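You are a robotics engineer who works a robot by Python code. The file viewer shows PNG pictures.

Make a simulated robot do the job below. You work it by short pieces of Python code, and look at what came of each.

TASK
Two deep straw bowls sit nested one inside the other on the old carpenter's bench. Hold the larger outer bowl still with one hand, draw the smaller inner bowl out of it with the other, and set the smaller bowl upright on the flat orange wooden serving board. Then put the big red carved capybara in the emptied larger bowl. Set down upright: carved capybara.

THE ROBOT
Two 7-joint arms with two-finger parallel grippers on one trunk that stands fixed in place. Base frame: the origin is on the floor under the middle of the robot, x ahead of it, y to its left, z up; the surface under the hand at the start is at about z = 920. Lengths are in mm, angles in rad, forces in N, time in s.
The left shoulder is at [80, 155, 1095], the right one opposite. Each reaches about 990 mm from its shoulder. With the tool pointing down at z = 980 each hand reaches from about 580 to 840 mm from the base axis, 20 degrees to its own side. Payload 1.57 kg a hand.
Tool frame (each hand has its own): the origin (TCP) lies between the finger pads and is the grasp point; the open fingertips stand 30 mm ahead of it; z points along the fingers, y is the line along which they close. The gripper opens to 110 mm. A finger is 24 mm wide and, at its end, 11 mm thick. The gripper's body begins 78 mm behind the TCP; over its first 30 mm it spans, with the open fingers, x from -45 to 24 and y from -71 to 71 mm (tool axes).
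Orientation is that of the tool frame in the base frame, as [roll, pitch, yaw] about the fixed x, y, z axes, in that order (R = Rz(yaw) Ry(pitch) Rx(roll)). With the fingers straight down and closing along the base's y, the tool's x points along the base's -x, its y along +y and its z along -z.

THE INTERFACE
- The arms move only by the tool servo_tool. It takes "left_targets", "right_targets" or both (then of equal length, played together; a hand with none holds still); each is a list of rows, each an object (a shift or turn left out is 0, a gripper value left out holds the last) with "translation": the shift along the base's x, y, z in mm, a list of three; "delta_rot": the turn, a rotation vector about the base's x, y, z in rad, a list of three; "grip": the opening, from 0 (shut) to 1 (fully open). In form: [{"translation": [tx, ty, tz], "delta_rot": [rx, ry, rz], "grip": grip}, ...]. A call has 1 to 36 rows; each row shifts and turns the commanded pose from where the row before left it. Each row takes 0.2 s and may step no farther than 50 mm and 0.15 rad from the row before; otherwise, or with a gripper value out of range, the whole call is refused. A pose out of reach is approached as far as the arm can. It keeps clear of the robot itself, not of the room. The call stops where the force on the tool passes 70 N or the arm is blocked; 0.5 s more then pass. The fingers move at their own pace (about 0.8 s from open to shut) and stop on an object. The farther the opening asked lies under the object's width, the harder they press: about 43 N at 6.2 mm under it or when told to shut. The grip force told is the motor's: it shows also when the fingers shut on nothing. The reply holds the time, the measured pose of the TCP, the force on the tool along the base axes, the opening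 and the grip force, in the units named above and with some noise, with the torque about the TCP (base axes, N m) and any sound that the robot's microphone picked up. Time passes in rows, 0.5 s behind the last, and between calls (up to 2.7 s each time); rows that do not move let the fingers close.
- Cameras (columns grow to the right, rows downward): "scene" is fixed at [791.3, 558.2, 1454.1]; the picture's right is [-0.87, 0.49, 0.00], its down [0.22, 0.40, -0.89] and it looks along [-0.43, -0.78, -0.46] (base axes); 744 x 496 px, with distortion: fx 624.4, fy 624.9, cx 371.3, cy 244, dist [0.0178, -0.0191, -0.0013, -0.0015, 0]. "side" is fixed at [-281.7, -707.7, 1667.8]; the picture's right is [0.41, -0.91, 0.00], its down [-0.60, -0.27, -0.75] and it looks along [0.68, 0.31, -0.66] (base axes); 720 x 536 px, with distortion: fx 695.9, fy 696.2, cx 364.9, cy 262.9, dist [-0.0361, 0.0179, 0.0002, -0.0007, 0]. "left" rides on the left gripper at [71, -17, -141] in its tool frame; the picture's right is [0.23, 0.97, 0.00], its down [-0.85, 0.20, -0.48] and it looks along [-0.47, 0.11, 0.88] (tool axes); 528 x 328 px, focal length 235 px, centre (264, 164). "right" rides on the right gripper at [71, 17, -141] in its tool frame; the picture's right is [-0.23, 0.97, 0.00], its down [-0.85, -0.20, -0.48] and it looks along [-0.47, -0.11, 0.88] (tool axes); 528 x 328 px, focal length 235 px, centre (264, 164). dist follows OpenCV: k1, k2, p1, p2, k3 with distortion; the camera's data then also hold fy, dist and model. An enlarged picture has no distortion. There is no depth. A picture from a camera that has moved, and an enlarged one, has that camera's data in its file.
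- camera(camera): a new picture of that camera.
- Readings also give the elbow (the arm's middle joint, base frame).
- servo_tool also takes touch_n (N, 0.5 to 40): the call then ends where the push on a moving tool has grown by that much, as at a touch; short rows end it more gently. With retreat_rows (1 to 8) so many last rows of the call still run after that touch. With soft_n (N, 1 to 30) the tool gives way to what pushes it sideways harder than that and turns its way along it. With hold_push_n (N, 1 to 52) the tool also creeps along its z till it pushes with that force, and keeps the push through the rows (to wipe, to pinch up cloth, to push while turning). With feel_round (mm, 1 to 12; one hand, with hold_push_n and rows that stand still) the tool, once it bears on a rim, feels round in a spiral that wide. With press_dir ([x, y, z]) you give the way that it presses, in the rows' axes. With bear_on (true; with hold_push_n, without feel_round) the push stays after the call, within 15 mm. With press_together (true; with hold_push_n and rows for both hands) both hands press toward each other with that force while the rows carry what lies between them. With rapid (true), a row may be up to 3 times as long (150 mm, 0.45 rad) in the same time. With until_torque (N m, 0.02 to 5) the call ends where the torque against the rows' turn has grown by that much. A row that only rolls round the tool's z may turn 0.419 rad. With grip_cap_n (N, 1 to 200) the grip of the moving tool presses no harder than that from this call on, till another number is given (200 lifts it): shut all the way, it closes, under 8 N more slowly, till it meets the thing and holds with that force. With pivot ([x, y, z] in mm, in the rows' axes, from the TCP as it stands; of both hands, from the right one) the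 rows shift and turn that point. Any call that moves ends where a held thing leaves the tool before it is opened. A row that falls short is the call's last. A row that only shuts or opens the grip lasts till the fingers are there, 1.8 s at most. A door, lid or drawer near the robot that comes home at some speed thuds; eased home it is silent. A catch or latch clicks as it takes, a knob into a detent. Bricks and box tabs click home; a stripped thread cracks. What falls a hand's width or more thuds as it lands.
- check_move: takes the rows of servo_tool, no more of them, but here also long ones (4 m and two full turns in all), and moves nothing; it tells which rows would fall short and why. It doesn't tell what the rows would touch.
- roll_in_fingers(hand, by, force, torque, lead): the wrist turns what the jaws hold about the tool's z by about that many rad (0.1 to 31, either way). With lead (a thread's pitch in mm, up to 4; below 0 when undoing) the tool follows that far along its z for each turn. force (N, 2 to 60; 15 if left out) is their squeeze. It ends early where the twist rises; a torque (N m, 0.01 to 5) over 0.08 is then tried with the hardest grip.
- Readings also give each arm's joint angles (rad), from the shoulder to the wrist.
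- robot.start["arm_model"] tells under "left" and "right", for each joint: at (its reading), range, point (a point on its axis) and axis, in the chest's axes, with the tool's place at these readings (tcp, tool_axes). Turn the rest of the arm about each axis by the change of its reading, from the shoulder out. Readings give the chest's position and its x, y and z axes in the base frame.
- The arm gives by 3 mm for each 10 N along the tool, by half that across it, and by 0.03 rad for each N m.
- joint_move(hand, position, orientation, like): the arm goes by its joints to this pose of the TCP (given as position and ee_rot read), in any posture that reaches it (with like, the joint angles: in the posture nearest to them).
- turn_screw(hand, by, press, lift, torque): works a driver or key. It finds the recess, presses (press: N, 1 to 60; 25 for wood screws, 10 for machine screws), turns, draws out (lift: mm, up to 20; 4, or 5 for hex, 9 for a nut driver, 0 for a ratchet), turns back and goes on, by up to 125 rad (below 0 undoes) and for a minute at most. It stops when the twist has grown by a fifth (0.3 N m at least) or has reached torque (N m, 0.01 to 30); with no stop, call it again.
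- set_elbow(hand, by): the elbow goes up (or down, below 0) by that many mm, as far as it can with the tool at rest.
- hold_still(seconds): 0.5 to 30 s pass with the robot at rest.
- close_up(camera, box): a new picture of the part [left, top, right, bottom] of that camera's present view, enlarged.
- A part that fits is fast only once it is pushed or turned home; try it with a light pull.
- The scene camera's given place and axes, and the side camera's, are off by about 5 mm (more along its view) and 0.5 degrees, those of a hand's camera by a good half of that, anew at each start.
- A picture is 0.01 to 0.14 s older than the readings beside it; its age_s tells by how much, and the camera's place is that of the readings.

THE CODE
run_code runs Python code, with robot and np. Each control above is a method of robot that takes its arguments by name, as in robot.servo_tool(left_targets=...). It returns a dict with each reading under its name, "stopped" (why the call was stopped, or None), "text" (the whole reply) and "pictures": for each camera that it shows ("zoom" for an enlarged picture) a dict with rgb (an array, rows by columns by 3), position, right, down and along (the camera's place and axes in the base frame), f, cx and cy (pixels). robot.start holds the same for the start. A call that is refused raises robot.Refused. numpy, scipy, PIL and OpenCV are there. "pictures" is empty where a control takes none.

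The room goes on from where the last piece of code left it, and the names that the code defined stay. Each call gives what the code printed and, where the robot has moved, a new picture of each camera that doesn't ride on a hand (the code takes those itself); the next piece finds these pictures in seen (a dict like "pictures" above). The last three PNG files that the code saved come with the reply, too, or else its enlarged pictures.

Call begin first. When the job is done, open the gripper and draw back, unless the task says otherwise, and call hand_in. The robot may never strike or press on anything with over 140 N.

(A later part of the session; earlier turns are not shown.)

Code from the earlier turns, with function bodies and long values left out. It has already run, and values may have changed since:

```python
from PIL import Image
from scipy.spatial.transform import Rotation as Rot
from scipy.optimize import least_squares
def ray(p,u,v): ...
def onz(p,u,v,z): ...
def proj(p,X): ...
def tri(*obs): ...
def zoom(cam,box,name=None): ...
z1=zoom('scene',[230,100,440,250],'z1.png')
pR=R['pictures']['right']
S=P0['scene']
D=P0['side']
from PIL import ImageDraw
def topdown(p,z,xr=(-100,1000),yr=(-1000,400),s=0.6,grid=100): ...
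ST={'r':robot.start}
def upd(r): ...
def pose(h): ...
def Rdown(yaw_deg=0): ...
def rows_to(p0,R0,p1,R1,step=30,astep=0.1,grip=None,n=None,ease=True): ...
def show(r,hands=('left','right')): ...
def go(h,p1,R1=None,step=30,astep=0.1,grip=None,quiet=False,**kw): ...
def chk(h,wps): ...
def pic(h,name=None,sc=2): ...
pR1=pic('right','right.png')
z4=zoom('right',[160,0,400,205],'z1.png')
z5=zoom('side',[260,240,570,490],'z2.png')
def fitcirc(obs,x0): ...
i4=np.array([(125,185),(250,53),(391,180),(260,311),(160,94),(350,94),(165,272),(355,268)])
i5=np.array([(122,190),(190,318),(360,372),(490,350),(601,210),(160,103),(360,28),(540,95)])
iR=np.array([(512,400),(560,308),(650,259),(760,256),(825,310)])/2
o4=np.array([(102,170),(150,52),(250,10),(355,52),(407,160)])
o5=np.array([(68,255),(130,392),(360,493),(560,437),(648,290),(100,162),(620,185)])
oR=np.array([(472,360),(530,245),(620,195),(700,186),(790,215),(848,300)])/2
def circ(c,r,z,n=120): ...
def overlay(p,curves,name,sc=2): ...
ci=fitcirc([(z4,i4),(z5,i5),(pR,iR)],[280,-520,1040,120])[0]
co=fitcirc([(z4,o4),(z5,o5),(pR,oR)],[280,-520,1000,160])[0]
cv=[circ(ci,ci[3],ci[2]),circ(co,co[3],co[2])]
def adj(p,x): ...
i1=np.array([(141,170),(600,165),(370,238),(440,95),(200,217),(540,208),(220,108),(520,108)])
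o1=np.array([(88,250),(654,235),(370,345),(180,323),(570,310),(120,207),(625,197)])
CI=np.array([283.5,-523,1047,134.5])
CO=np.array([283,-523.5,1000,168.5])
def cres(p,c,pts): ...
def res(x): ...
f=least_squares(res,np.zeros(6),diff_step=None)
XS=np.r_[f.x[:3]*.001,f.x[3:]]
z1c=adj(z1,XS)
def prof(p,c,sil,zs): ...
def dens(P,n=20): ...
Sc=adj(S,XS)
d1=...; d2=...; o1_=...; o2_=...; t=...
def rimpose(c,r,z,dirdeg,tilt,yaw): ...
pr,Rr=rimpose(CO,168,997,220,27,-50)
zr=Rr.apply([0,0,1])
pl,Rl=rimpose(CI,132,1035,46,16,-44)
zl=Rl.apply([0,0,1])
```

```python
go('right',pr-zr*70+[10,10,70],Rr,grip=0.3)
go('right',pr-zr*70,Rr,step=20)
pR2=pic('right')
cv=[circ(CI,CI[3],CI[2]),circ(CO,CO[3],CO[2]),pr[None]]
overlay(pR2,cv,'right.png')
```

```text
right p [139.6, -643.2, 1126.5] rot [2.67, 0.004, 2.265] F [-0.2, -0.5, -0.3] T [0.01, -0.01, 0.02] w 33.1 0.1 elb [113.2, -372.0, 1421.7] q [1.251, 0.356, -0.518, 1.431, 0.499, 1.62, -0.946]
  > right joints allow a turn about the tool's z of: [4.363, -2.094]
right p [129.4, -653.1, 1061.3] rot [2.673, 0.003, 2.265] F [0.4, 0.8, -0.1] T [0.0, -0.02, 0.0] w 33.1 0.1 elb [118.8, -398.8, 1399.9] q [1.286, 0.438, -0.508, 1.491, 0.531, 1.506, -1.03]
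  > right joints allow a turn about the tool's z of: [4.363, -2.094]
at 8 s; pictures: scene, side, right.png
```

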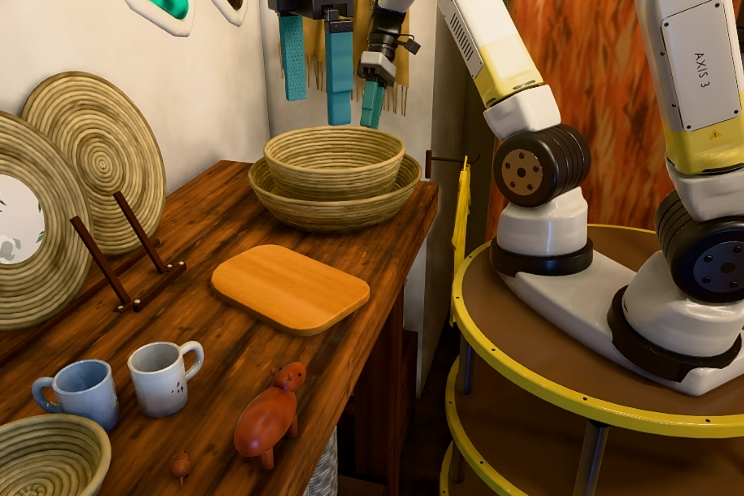

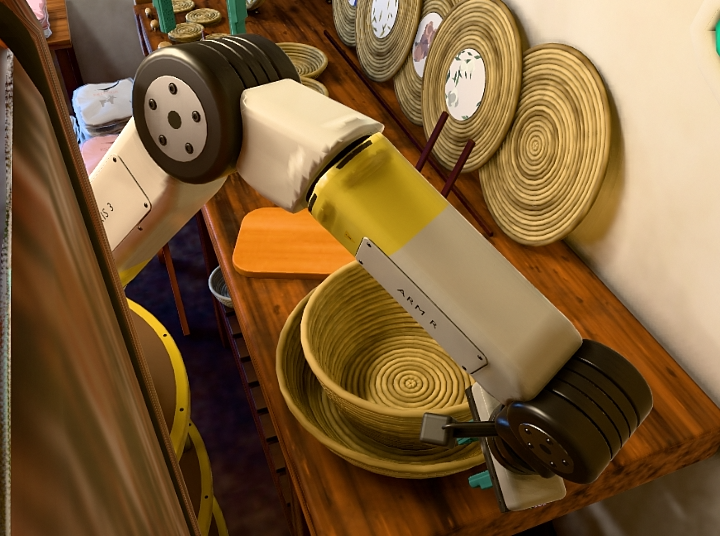

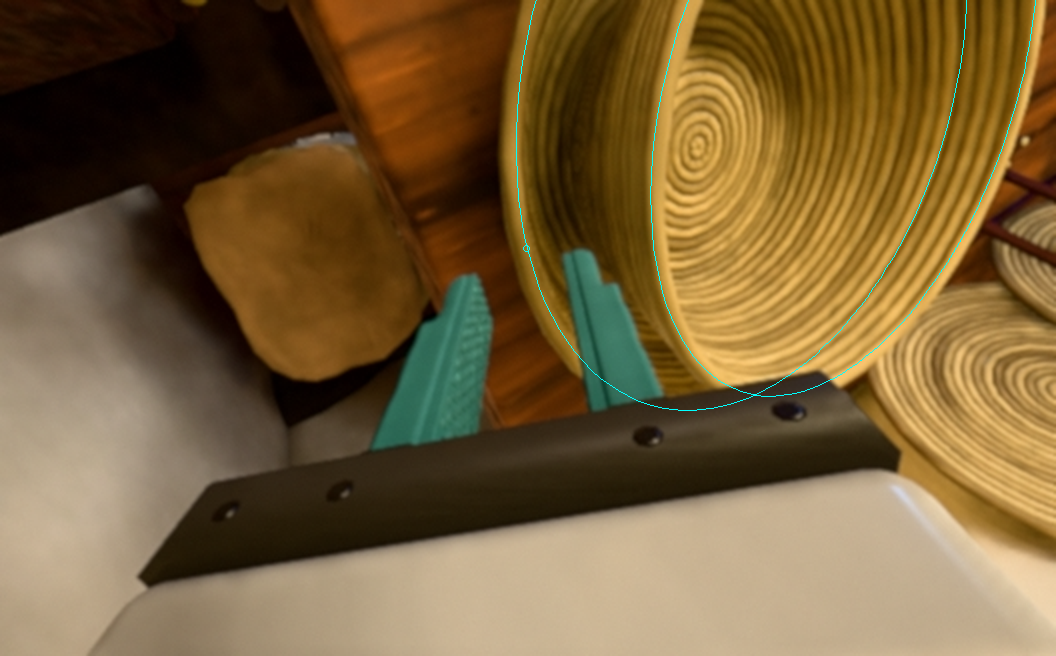

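```python
yr=Rr.apply([0,1,0])
go('right',pr-zr*25-yr*2,Rr,step=10,touch_n=4)
pR3=pic('right')
def fing(h):
    p,Rh=pose(h);w=ST['r'][h+'_gripper_width']/2
    return [p+Rh.apply(np.array([[12,s*w,-30],[12,s*w,30],[-12,s*w,30],[-12,s*w,-30]])) for s in (1,-1)]
overlay(pR3,cv+fing('right'),'right.png')
```

```text
right p [143.9, -638.0, 1017.5] rot [2.673, 0.002, 2.273] F [0.6, 0.1, 0.1] T [-0.01, -0.02, -0.04] w 33.1 0.0 elb [125.7, -403.9, 1394.8] q [1.257, 0.45, -0.489, 1.609, 0.545, 1.382, -1.061]
  > right joints allow a turn about the tool's z of: [4.538, -2.094]
at 10 s; pictures: scene, side, right.png
```

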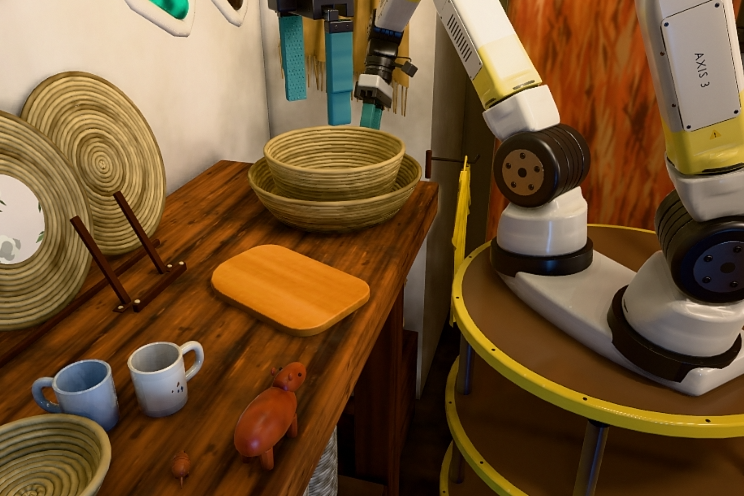

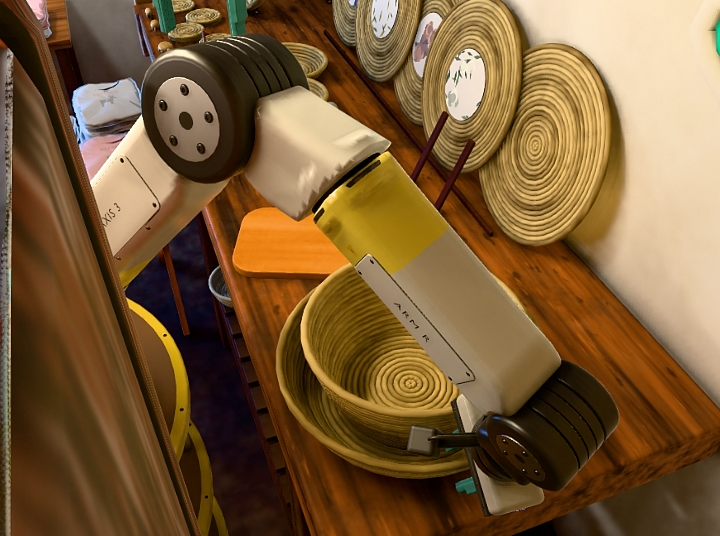

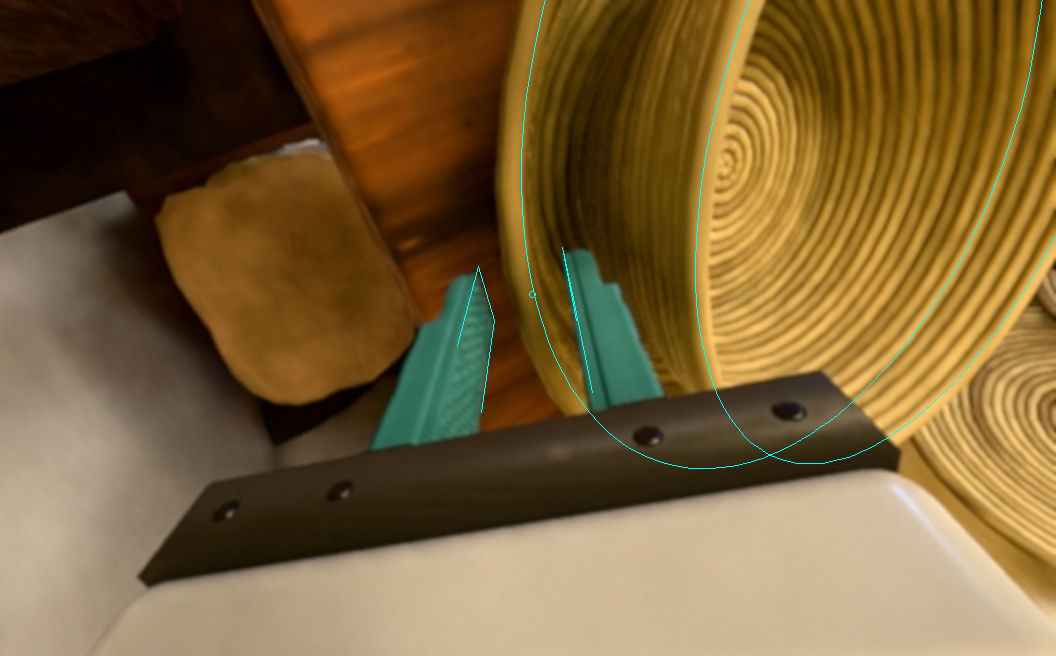

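```python
h2=lambda L:np.array(L,float)/2-0.25
o3=h2([(531,5),(513,90),(507,170),(512,250),(530,330),(565,400)]);o2=h2([(530,5),(514,80),(509,160),(519,250),(548,325),(575,365)])
i3=h2([(757,5),(728,90),(710,180),(703,270),(716,365),(1040,255),(970,370)]);i2=h2([(692,5),(671,80),(660,160),(660,240),(677,320),(710,375),(1040,10),(1015,120),(960,240),(880,335)])
print(fitcirc([(z4,i4),(pR,iR),(pR2,i2),(pR3,i3)],[280,-520,1040,120]))
print(fitcirc([(z4,o4),(pR,oR),(pR2,o2),(pR3,o3)],[280,-520,1000,160]))
print(tri((pR,320.5,170.5),(pR1,272,108.5),(pR2,348.5,73.5),(pR3,361,81)))
p,Rh=pose('right')
for z in (990,995,1000,1005):
    X=np.array([onz(pR3,*q,z) for q in o3]);print(z,Rh.inv().apply(X-p)[3:].round(1).tolist())
```

```text
(array([ 284.663, -521.728, 1047.371,  133.428]), array([ 0.106, -2.097, -0.076,  4.403,  0.03 , -6.139, -1.287,  2.642,
       -1.06 , -1.549,  0.122,  4.84 ,  1.308,  0.218, -0.233, -0.915,
       -0.66 ,  0.714,  3.18 ,  4.644,  3.44 , -0.855, -7.3  , -0.512,
        0.072, -0.181, -0.077, -0.495, -7.555,  5.27 ]))
(array([ 284.313, -525.566,  995.557,  170.406]), array([ 0.09 , -0.32 , -0.834, -4.326,  1.344, -3.391, -3.231, -2.003,
       -0.735,  1.299,  3.675, -0.798, -0.582, -0.434,  0.187,  0.061,
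        0.85 ,  1.307,  1.65 ,  1.611,  1.431,  1.598,  1.552]))
(array([ 284.164, -524.498,  933.396]), [2.8, 1.7, 0.2, 2.9])
990 [[15.3, -2.2, 29.7], [-19.6, -3.3, 29.2], [-60.7, 3.6, 32.8]]
995 [[17.0, -1.6, 24.4], [-16.8, -2.7, 23.9], [-56.6, 4.0, 27.4]]
1000 [[18.7, -1.0, 19.1], [-14.0, -2.0, 18.6], [-52.5, 4.4, 22.0]]
1005 [[20.5, -0.4, 13.8], [-11.2, -1.4, 13.3], [-48.4, 4.9, 16.6]]
at 10 s; pictures: none, as the robot has not moved
```

```python
p,Rh=pose('right')
go('right',p+Rh.apply([0,-2.3,26]),Rr,step=8,touch_n=4)
r=upd(robot.hold_still(seconds=0.6));F0r=np.array(r['right_force']);T0r=np.array(r['right_ft_torque']);print(F0r,T0r)
r=upd(robot.servo_tool(right_targets=[{'grip':0.18}]+[{}]*2,grip_cap_n=7));show(r,('right',))
overlay(pic('right'),fing('right'),'a.png')
r=upd(robot.servo_tool(right_targets=[{'grip':0.0}]+[{}]*5,grip_cap_n=7));show(r,('right',))
overlay(pic('right'),fing('right'),'b.png')
```

```text
right p [151.6, -632.6, 992.7] rot [2.665, -0.004, 2.268] F [0.0, 0.6, 1.0] T [-0.01, -0.01, 0.0] w 33.1 0.1 elb [131.6, -410.0, 1394.7] q [1.251, 0.473, -0.478, 1.651, 0.564, 1.328, -1.073]
  > right joints allow a turn about the tool's z of: [4.538, -2.094]
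[-0.8 -0.9  0.7] [-0.01 -0.01  0.01]
right p [151.2, -633.0, 992.9] rot [2.67, -0.007, 2.266] F [0.2, -0.5, -0.6] T [0.0, 0.0, -0.01] w 24.4 0.1 elb [131.6, -410.0, 1394.7] q [1.25, 0.475, -0.48, 1.648, 0.559, 1.326, -1.068]
  > right joints allow a turn about the tool's z of: [4.538, -2.094]
right p [151.7, -632.1, 993.8] rot [2.671, -0.008, 2.265] F [-0.3, 2.6, 3.5] T [-0.04, 0.06, 0.02] w 17.0 8.8 elb [132.4, -405.1, 1390.6] q [1.246, 0.471, -0.48, 1.651, 0.557, 1.326, -1.065]
  > right joints allow a turn about the tool's z of: [4.538, -2.094]
at 18 s; pictures: scene, side, a.png, b.png
```

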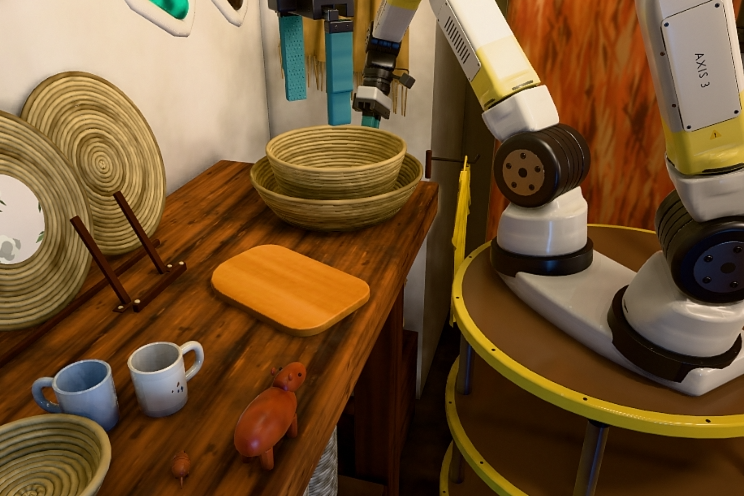

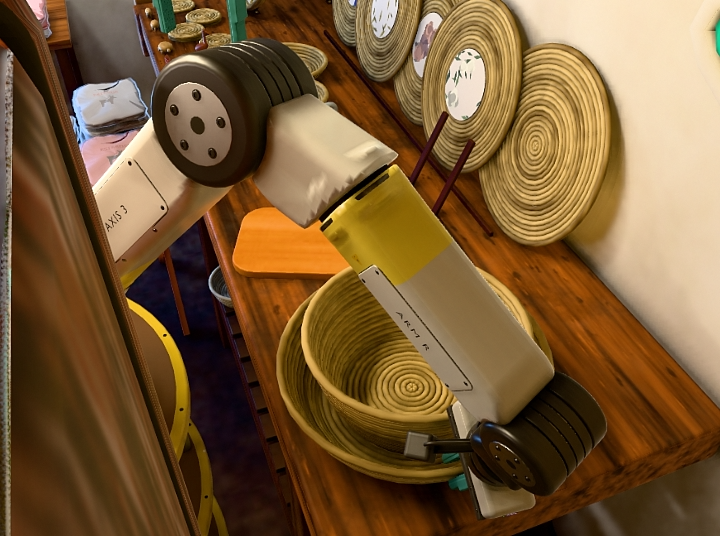

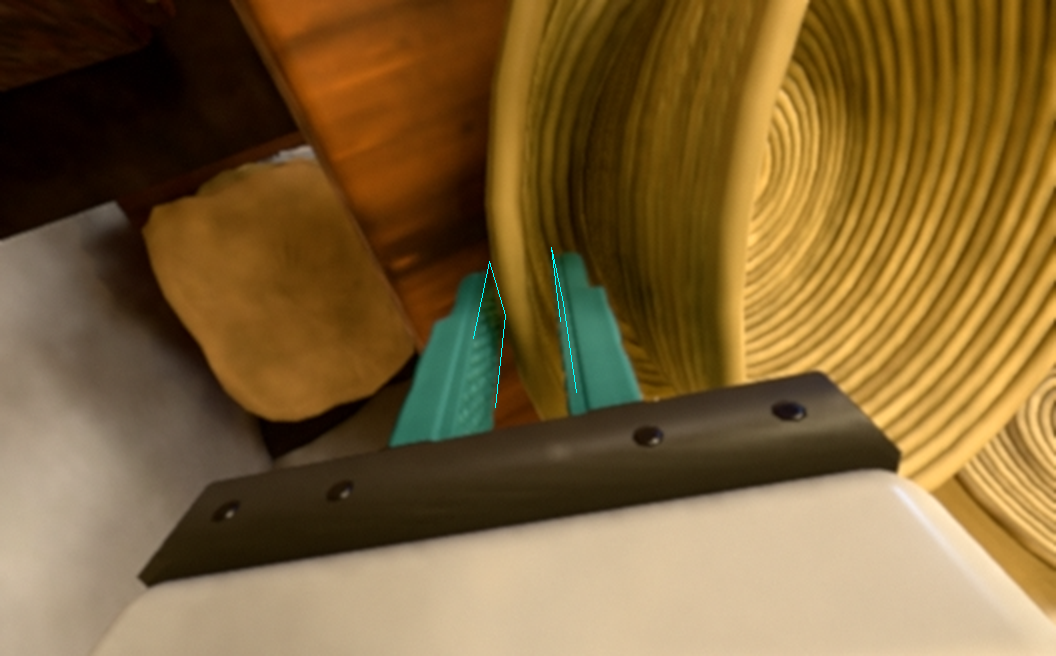

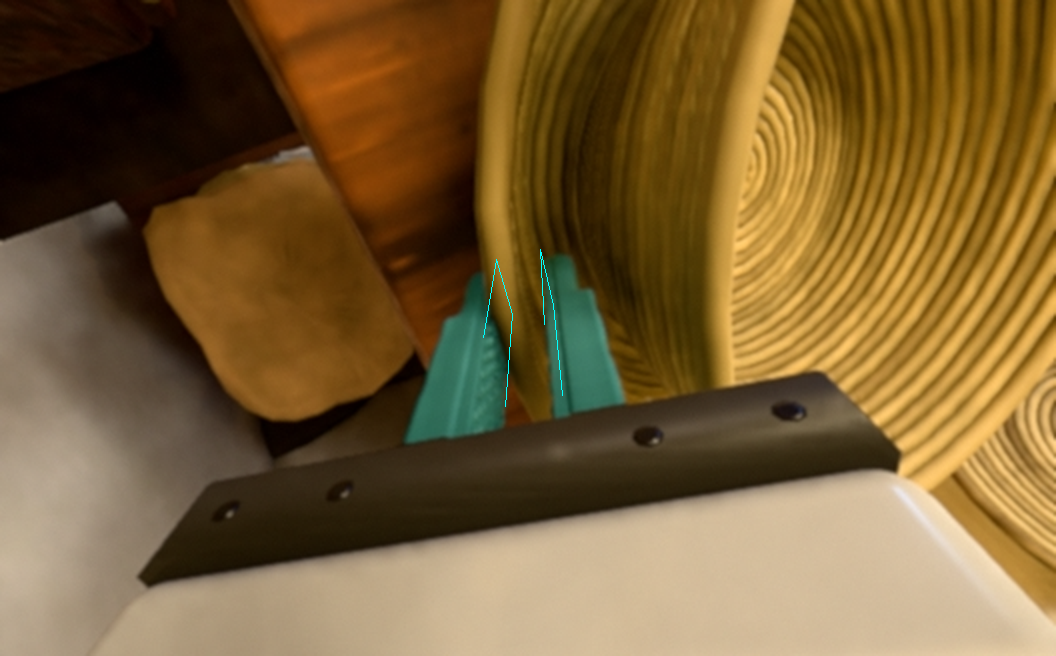

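```python
r=upd(robot.servo_tool(right_targets=[{'grip':0.0}]+[{}]*5,grip_cap_n=18));show(r,('right',))
r=upd(robot.hold_still(seconds=1));show(r,('right',))
overlay(pic('right'),fing('right'),'b.png')
zz=zoom('scene',[230,100,440,250],'z1.png')
```

```text
right p [151.7, -632.2, 993.9] rot [2.67, -0.004, 2.266] F [0.8, 1.4, 2.7] T [0.05, 0.13, -0.01] w 16.8 16.8 elb [129.3, -405.6, 1393.1] q [1.248, 0.469, -0.48, 1.653, 0.562, 1.325, -1.068]
  > right joints allow a turn about the tool's z of: [4.538, -2.094]
right p [151.7, -632.2, 993.9] rot [2.67, -0.004, 2.266] F [2.2, 1.8, 3.8] T [0.0, 0.09, -0.05] w 16.8 17.0 elb [129.3, -405.6, 1393.1] q [1.25, 0.469, -0.48, 1.653, 0.562, 1.325, -1.07]
at 20 s; pictures: scene, side, b.png, z1.png
```

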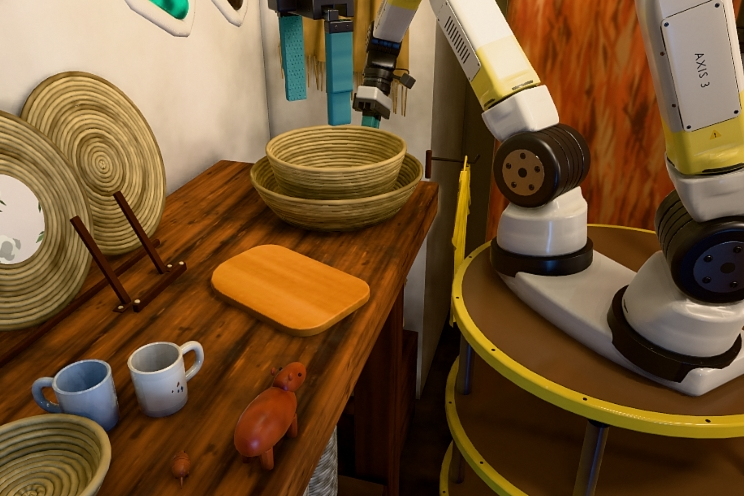

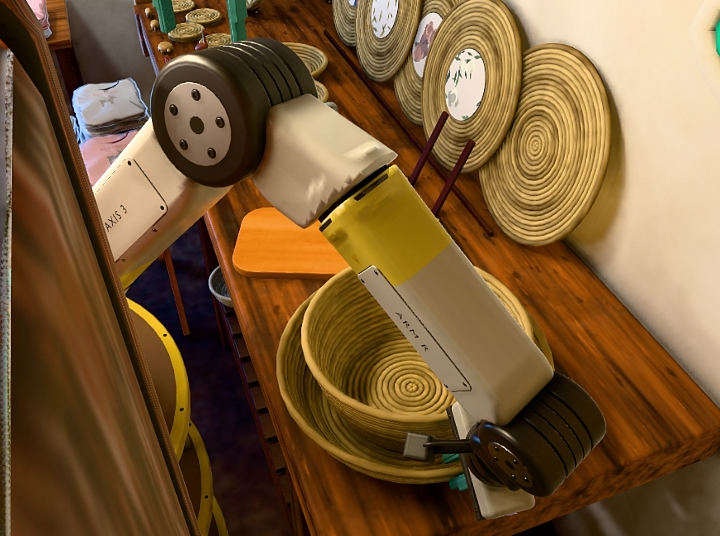

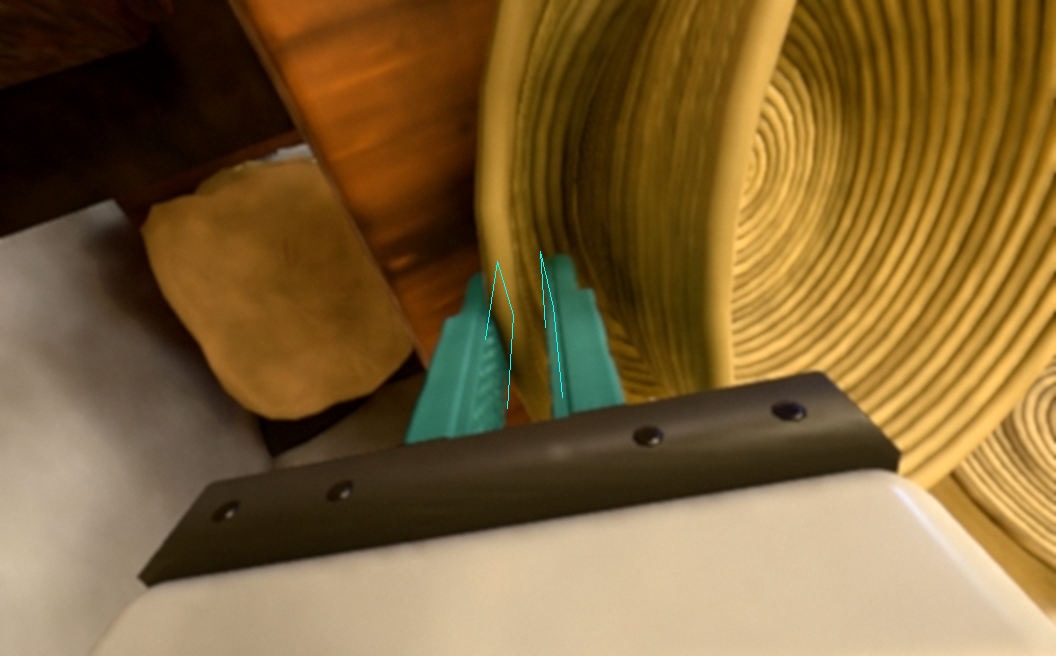

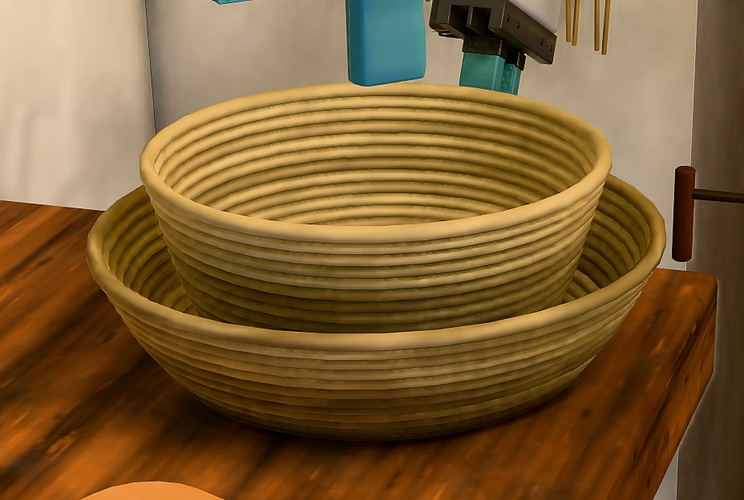

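```python
go('left',[475,-250,1230],Rdown(-44))
pL1=pic('left','left.png')
topdown(pL1,935,xr=(300,700),yr=(-480,-80),s=2,grid=50).save('a.png')
Sc=adj(seen['scene'],XS)
topdown(Sc,935,xr=(300,700),yr=(-480,-80),s=2,grid=50).save('b.png')
```

```text
left p [474.3, -247.3, 1229.9] rot [-3.14, -0.001, 2.376] F [0.5, -0.4, -0.4] T [0.0, 0.0, -0.02] w 110.1 0.0 elb [257.4, 25.3, 1422.6] q [-0.771, 0.597, 0.166, 1.066, -0.188, 1.609, 0.154]
  > left joints allow a turn about the tool's z of: [3.491, -3.142]
at 23 s; pictures: scene, side, left.png, a.png, b.png
```

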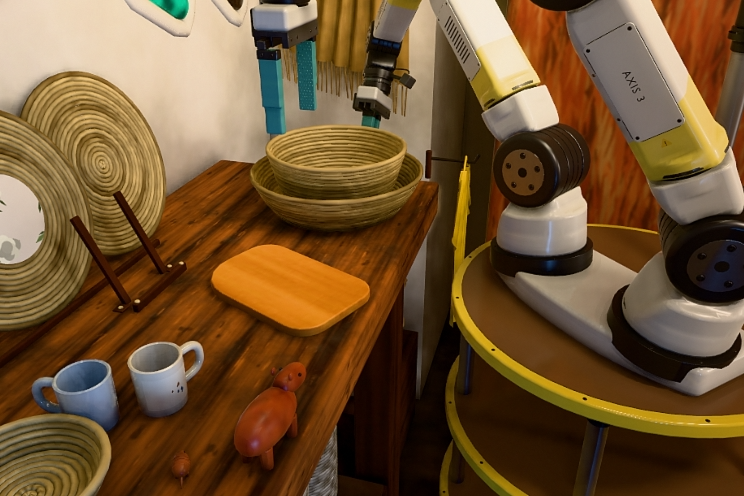

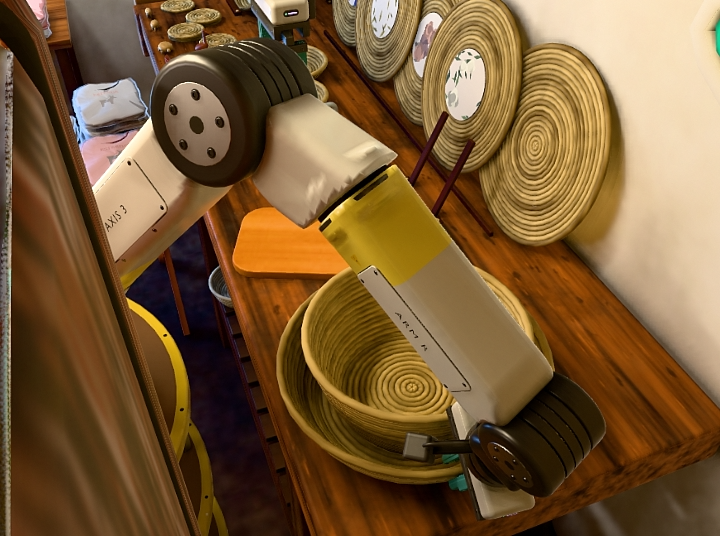

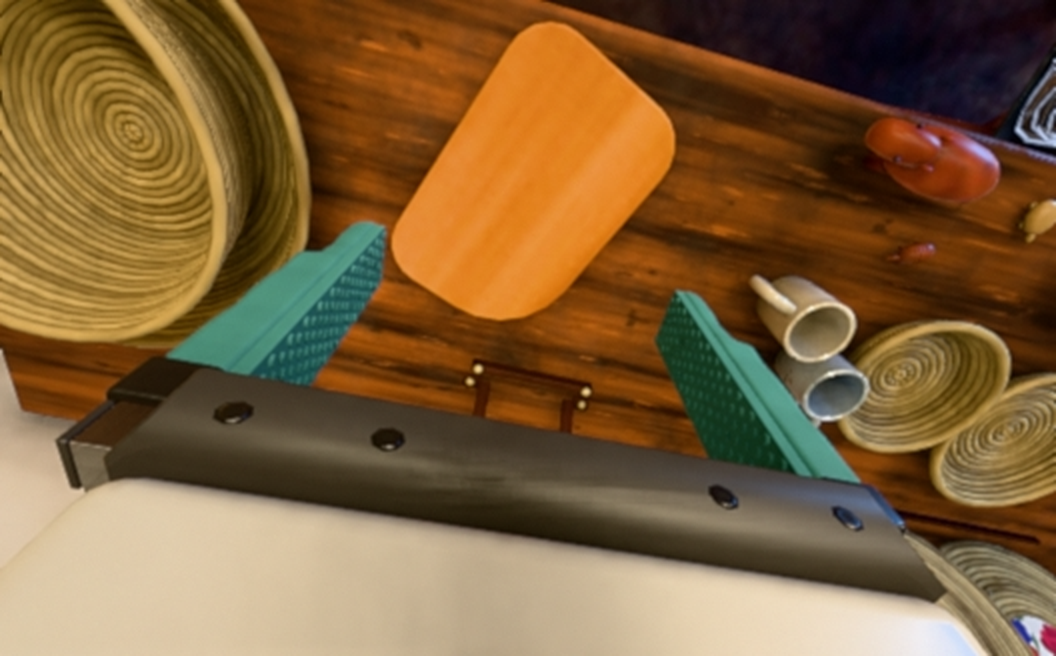

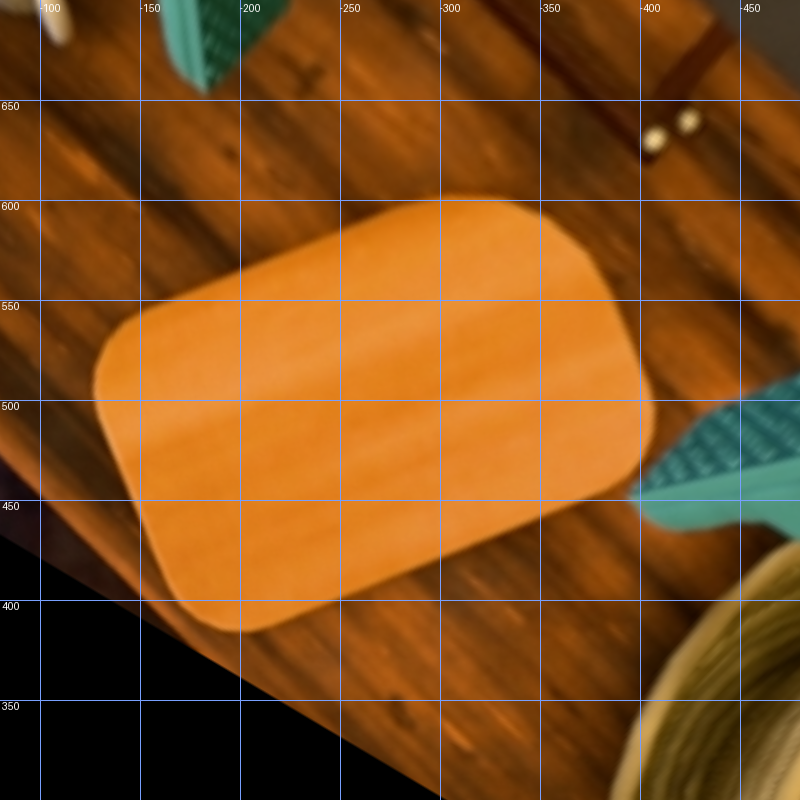

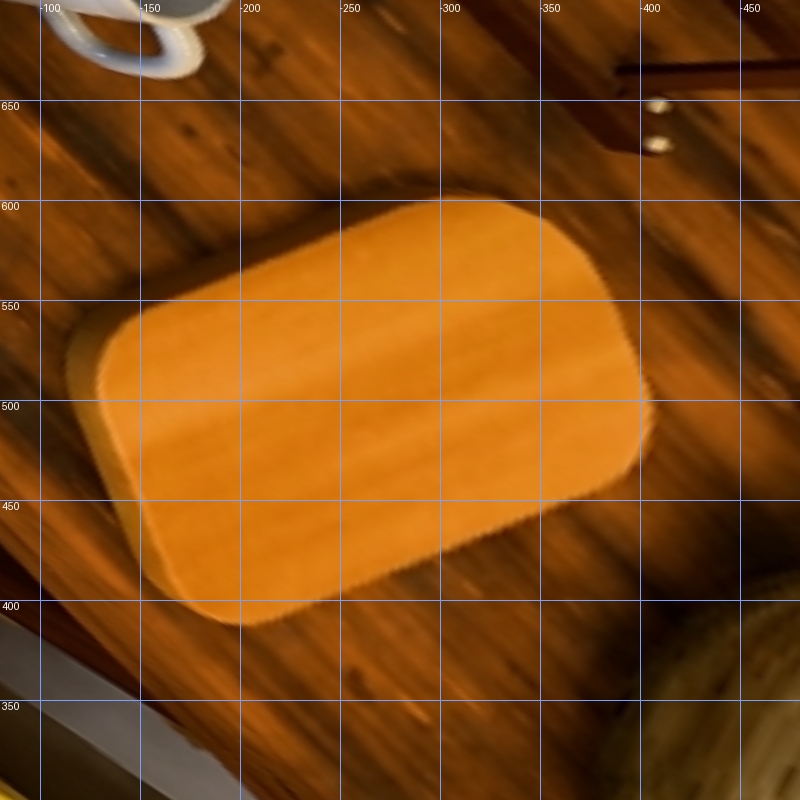

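```python
BC=np.array([496,-266,935.])
print(tri((pL1,65.5,66),(pic('right'),375,85)))
CI=np.array([279.5,-527,1047,134]);CO=np.array([279.5,-528,996,170.4])
pl,Rl=rimpose(CI,130.5,1035,46,17,-44); zl=Rl.apply([0,0,1]); yl=Rl.apply([0,1,0])
go('left',pl-zl*110,Rl,grip=0.36)
pL2=pic('left')
cv=[circ(CI,CI[3],CI[2]),circ(CO,CO[3],CO[2]),pl[None]]
overlay(pL2,cv+fing('left'),'a.png')
go('left',pl-zl*60,Rl,step=15)
pL3=pic('left')
overlay(pL3,cv+fing('left'),'b.png')
```

```text
(array([ 278.264, -526.375,  940.39 ]), [1.5, 1.5])
left p [392.7, -410.8, 1139.0] rot [-2.843, 0.002, 2.37] F [-1.1, -0.7, 0.0] T [0.0, 0.0, -0.02] w 40.1 0.1 elb [274.6, -47.9, 1369.2] q [-0.864, 0.822, 0.272, 1.016, 0.007, 1.372, 0.3]
  > left joints allow a turn about the tool's z of: [3.665, -2.967]
left p [382.0, -420.3, 1093.0] rot [-2.844, 0.002, 2.37] F [0.3, 0.6, -0.1] T [-0.02, 0.02, -0.01] w 40.1 0.0 elb [277.4, -54.3, 1365.9] q [-0.867, 0.836, 0.271, 1.127, 0.005, 1.244, 0.298]
  > left joints allow a turn about the tool's z of: [3.665, -2.967]
at 27 s; pictures: scene, side, a.png, b.png
```

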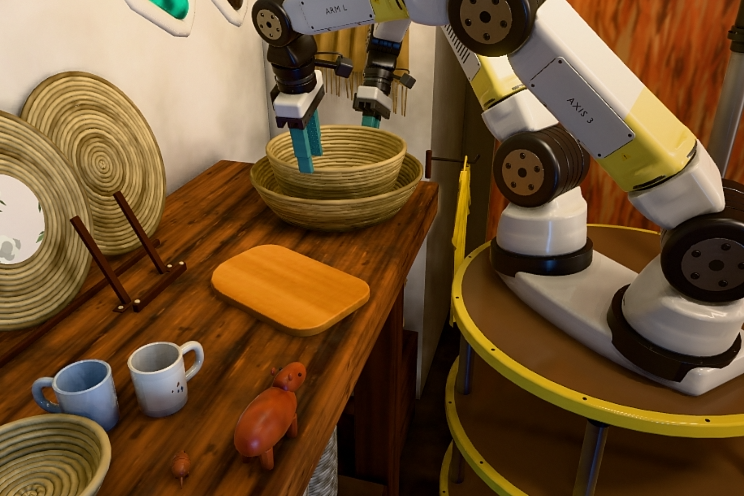

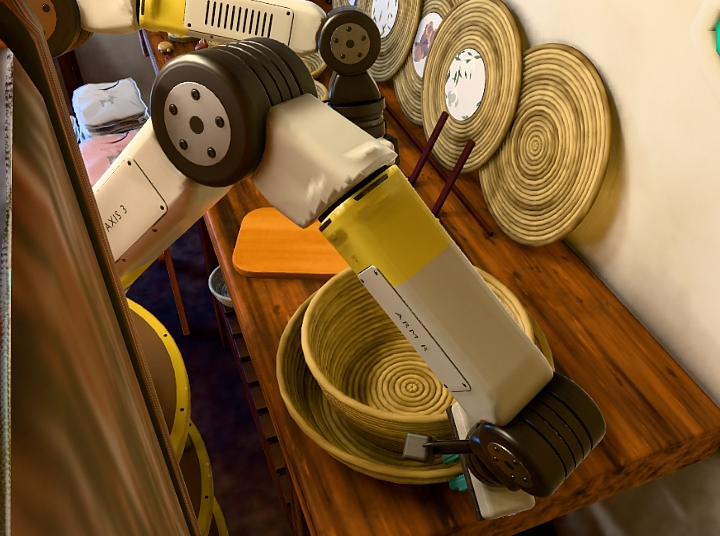

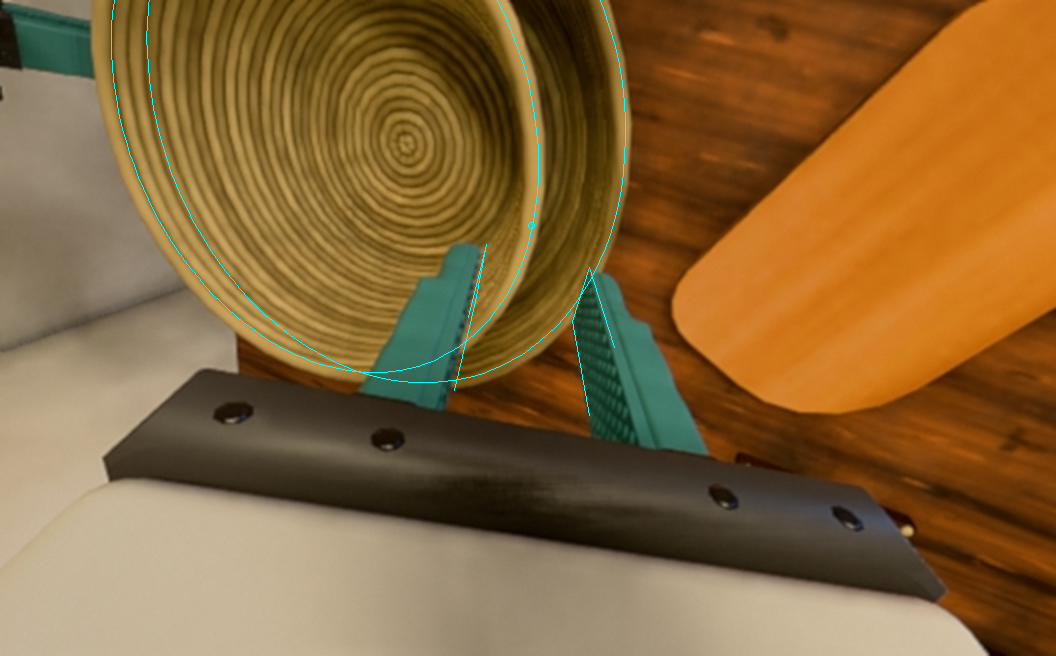

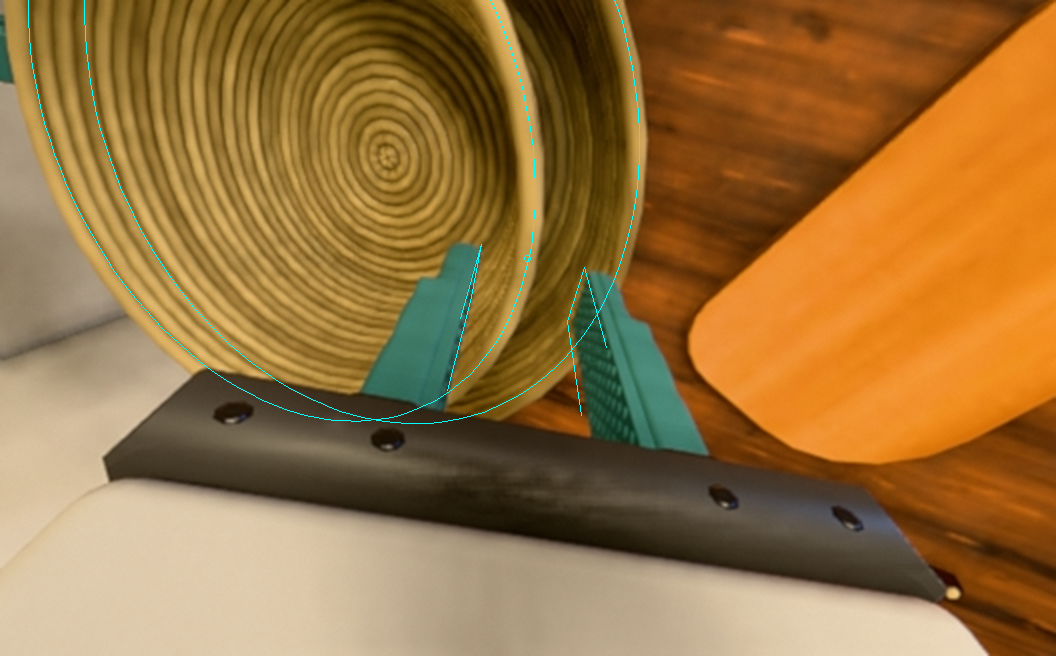

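```python
go('left',pl+zl*3-yl*1.0,Rl,step=10,touch_n=4,grip=0.31)
r=upd(robot.hold_still(seconds=1));show(r)
F0l=np.array(r['left_force']);T0l=np.array(r['left_ft_torque'])
pL4=pic('left')
overlay(pL4,cv+fing('left'),'b.png')
```

```text
left p [368.4, -435.3, 1033.2] rot [-2.845, 0.002, 2.379] F [-0.1, 0.5, -0.1] T [-0.03, -0.02, -0.01] w 33.9 0.0 elb [278.3, -64.2, 1355.5] q [-0.887, 0.892, 0.264, 1.203, 0.0, 1.11, 0.312]
  > left joints allow a turn about the tool's z of: [3.84, -3.142]
left p [368.5, -435.2, 1033.3] rot [-2.843, 0.003, 2.379] F [0.1, -0.7, -0.2] T [0.02, 0.02, -0.01] w 33.9 0.1 elb [278.3, -64.2, 1355.5] q [-0.887, 0.892, 0.264, 1.203, 0.0, 1.11, 0.312]
right p [151.0, -631.9, 993.1] rot [2.673, -0.001, 2.266] F [2.1, 0.4, 3.4] T [-0.02, 0.1, -0.03] w 16.8 16.7 elb [127.1, -409.2, 1393.9] q [1.248, 0.466, -0.48, 1.656, 0.56, 1.321, -1.072]
at 31 s; pictures: scene, side, b.png
```

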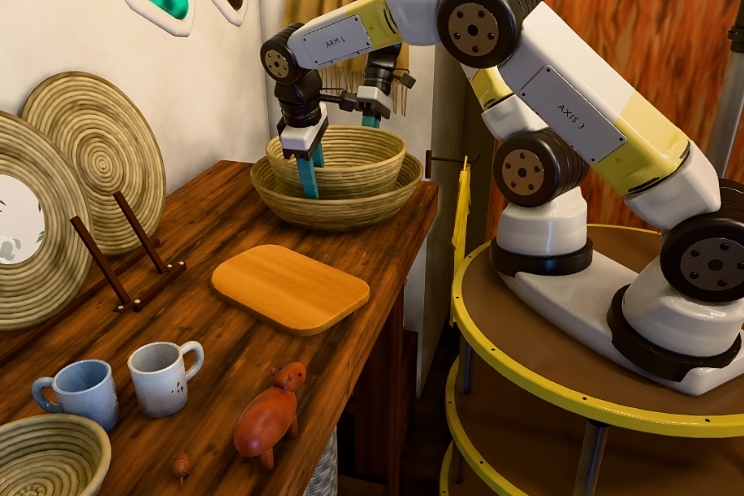

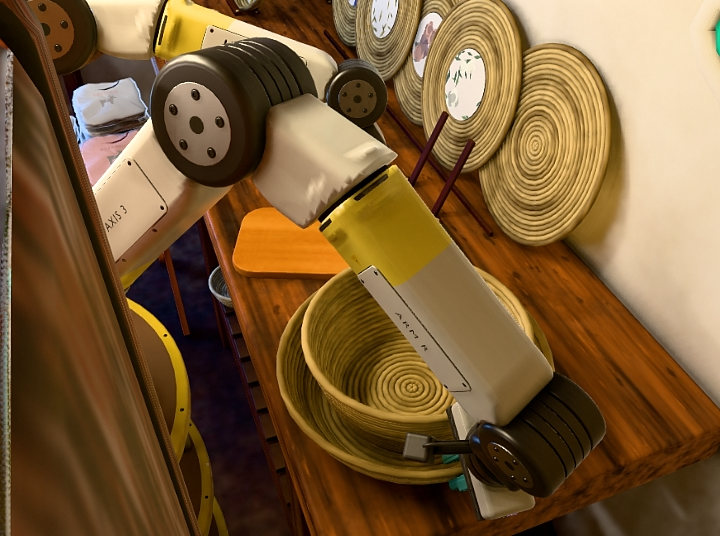

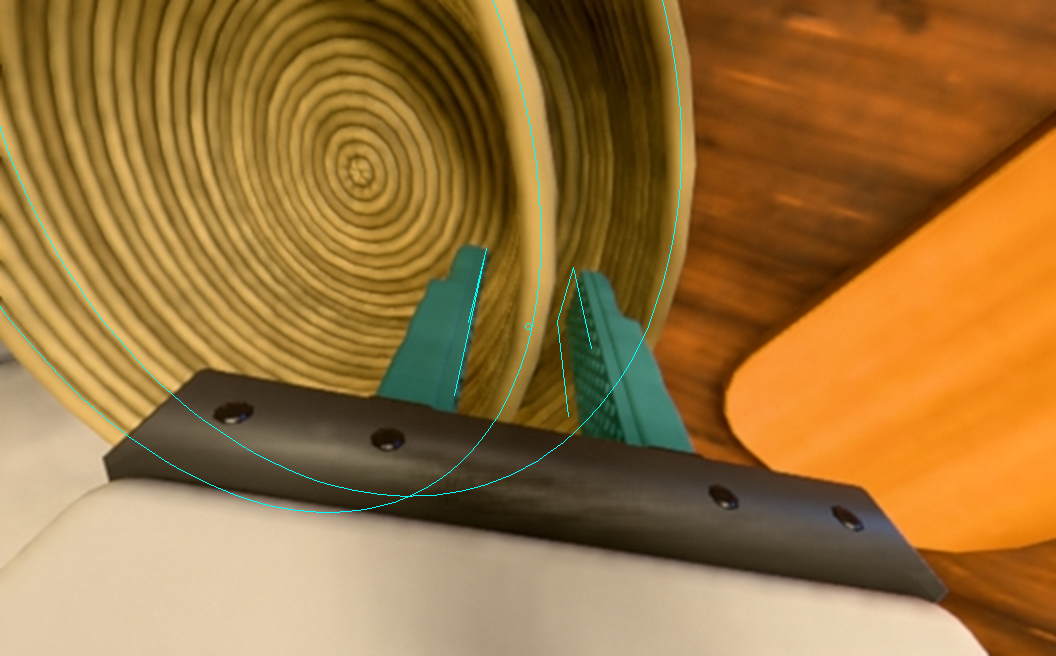

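```python
r=upd(robot.servo_tool(left_targets=[{'grip':0.0}]+[{}]*5,grip_cap_n=7));show(r)
r=upd(robot.servo_tool(left_targets=[{'grip':0.0}]+[{}]*5,grip_cap_n=35));show(r)
r=upd(robot.hold_still(seconds=1));show(r)
pL5=pic('left');overlay(pL5,cv+fing('left'),'b.png')
zz=zoom('scene',[230,100,440,250],'z1.png')
```

```text
left p [369.6, -434.2, 1034.2] rot [-2.84, 0.002, 2.378] F [-0.7, -0.6, 3.3] T [-0.16, 0.13, 0.07] w 11.9 10.0 elb [278.3, -64.2, 1355.5] q [-0.885, 0.892, 0.265, 1.203, 0.003, 1.108, 0.311]
right p [150.9, -632.0, 993.1] rot [2.671, 0.0, 2.265] F [1.3, 1.8, 3.4] T [-0.05, 0.06, -0.02] w 16.8 16.3 elb [127.1, -409.2, 1393.9] q [1.248, 0.466, -0.48, 1.656, 0.56, 1.321, -1.07]
  > left joints allow a turn about the tool's z of: [3.84, -3.142]
left p [369.5, -434.4, 1034.2] rot [-2.839, -0.002, 2.381] F [1.4, 0.8, 2.3] T [-0.28, 0.2, 0.07] w 11.5 34.7 elb [278.3, -64.2, 1355.5] q [-0.885, 0.892, 0.265, 1.203, 0.003, 1.11, 0.312]
right p [150.8, -632.0, 993.1] rot [2.671, 0.0, 2.265] F [0.9, 1.0, 4.6] T [-0.01, 0.08, -0.03] w 16.8 16.8 elb [127.1, -409.2, 1393.9] q [1.25, 0.468, -0.48, 1.656, 0.56, 1.323, -1.072]
  > left joints allow a turn about the tool's z of: [3.84, -3.142]
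left p [369.4, -434.8, 1033.1] rot [-2.841, 0.001, 2.381] F [0.8, 1.9, 2.1] T [-0.27, 0.18, 0.06] w 11.5 34.9 elb [278.3, -64.2, 1355.5] q [-0.885, 0.892, 0.265, 1.203, 0.003, 1.11, 0.312]
right p [150.8, -632.0, 993.1] rot [2.673, -0.001, 2.265] F [0.7, -0.6, 2.9] T [-0.04, 0.08, -0.02] w 16.8 16.5 elb [127.1, -409.2, 1393.9] q [1.25, 0.468, -0.48, 1.656, 0.56, 1.323, -1.07]
at 36 s; pictures: scene, side, b.png, z1.png
```

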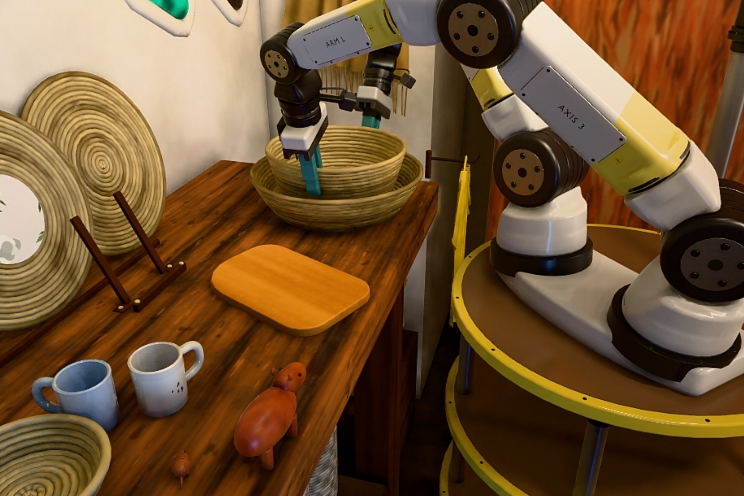

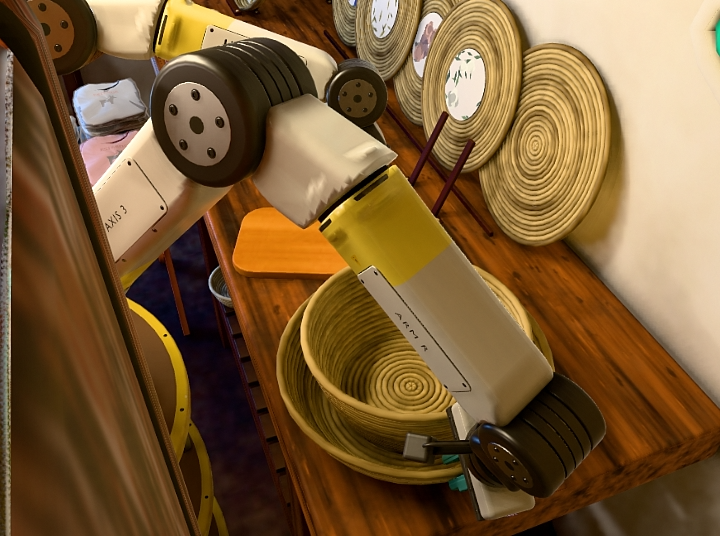

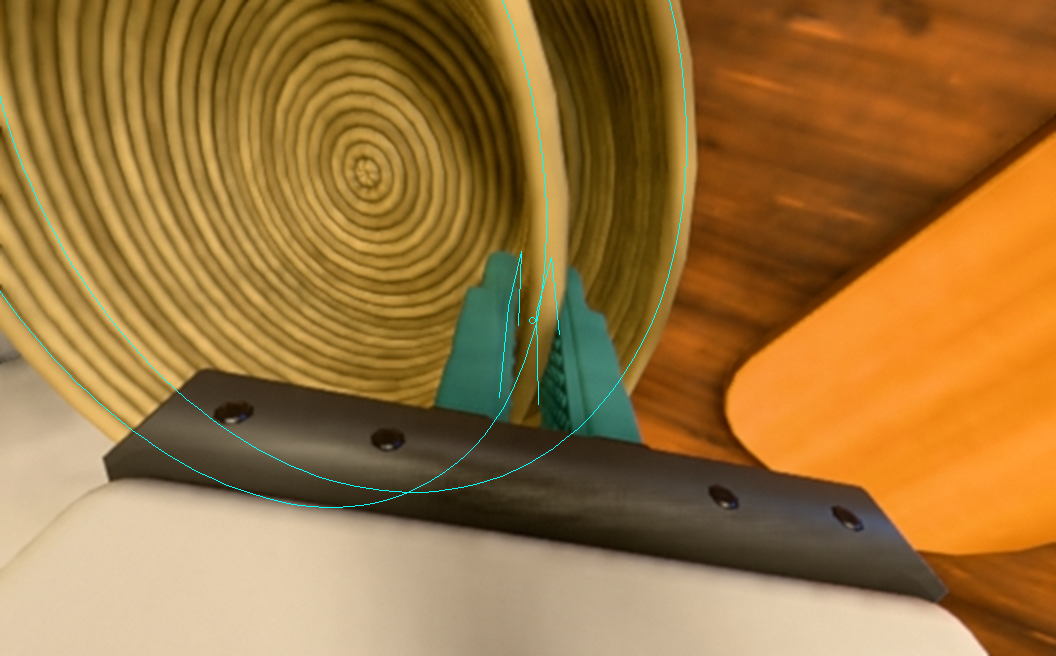

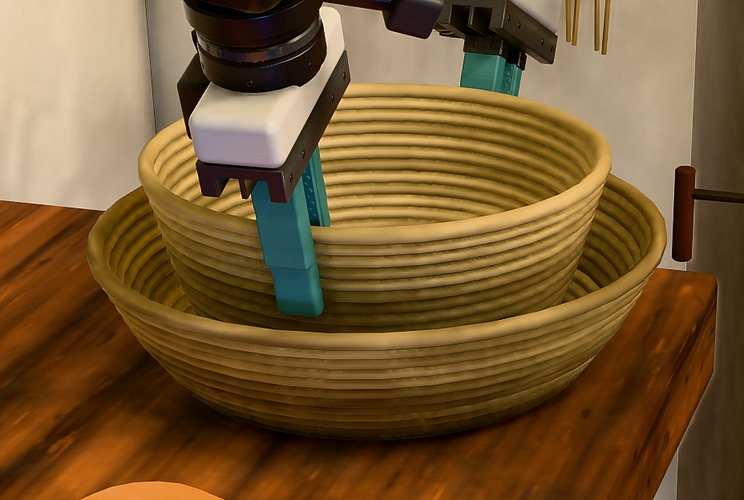

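```python
pg,Rg=pose('left')
u=np.array([0.695,0.719,0])
r=upd(robot.servo_tool(left_targets=[{'translation':[0,0,2]}]*3+[{'translation':[0,0,3]}]*4));show(r)
r=upd(robot.hold_still(seconds=1));show(r)
pL6=pic('left','b.png')
zz=zoom('scene',[230,80,440,250],'z1.png')
```

```text
left p [369.2, -434.1, 1050.0] rot [-2.852, 0.0, 2.379] F [0.7, 0.3, -2.2] T [0.27, -0.26, -0.01] w 11.5 34.5 elb [278.3, -68.5, 1356.2] q [-0.897, 0.88, 0.26, 1.173, -0.003, 1.154, 0.323]
right p [150.7, -632.0, 993.1] rot [2.673, -0.002, 2.265] F [1.7, 0.2, 3.9] T [-0.07, 0.07, -0.04] w 16.8 16.5 elb [129.2, -410.3, 1392.9] q [1.25, 0.466, -0.48, 1.656, 0.56, 1.323, -1.072]
  > left joints allow a turn about the tool's z of: [3.84, -3.142]
left p [368.8, -433.8, 1050.1] rot [-2.848, 0.004, 2.377] F [0.3, 0.5, -2.4] T [0.24, -0.2, -0.01] w 11.5 34.5 elb [278.1, -66.1, 1354.5] q [-0.892, 0.876, 0.264, 1.182, 0.0, 1.145, 0.319]
right p [150.7, -632.0, 993.1] rot [2.672, -0.003, 2.265] F [1.7, 1.4, 3.9] T [-0.01, 0.06, -0.04] w 16.8 16.5 elb [129.2, -410.3, 1392.9] q [1.25, 0.466, -0.48, 1.656, 0.56, 1.323, -1.07]
at 39 s; pictures: scene, side, b.png, z1.png
```

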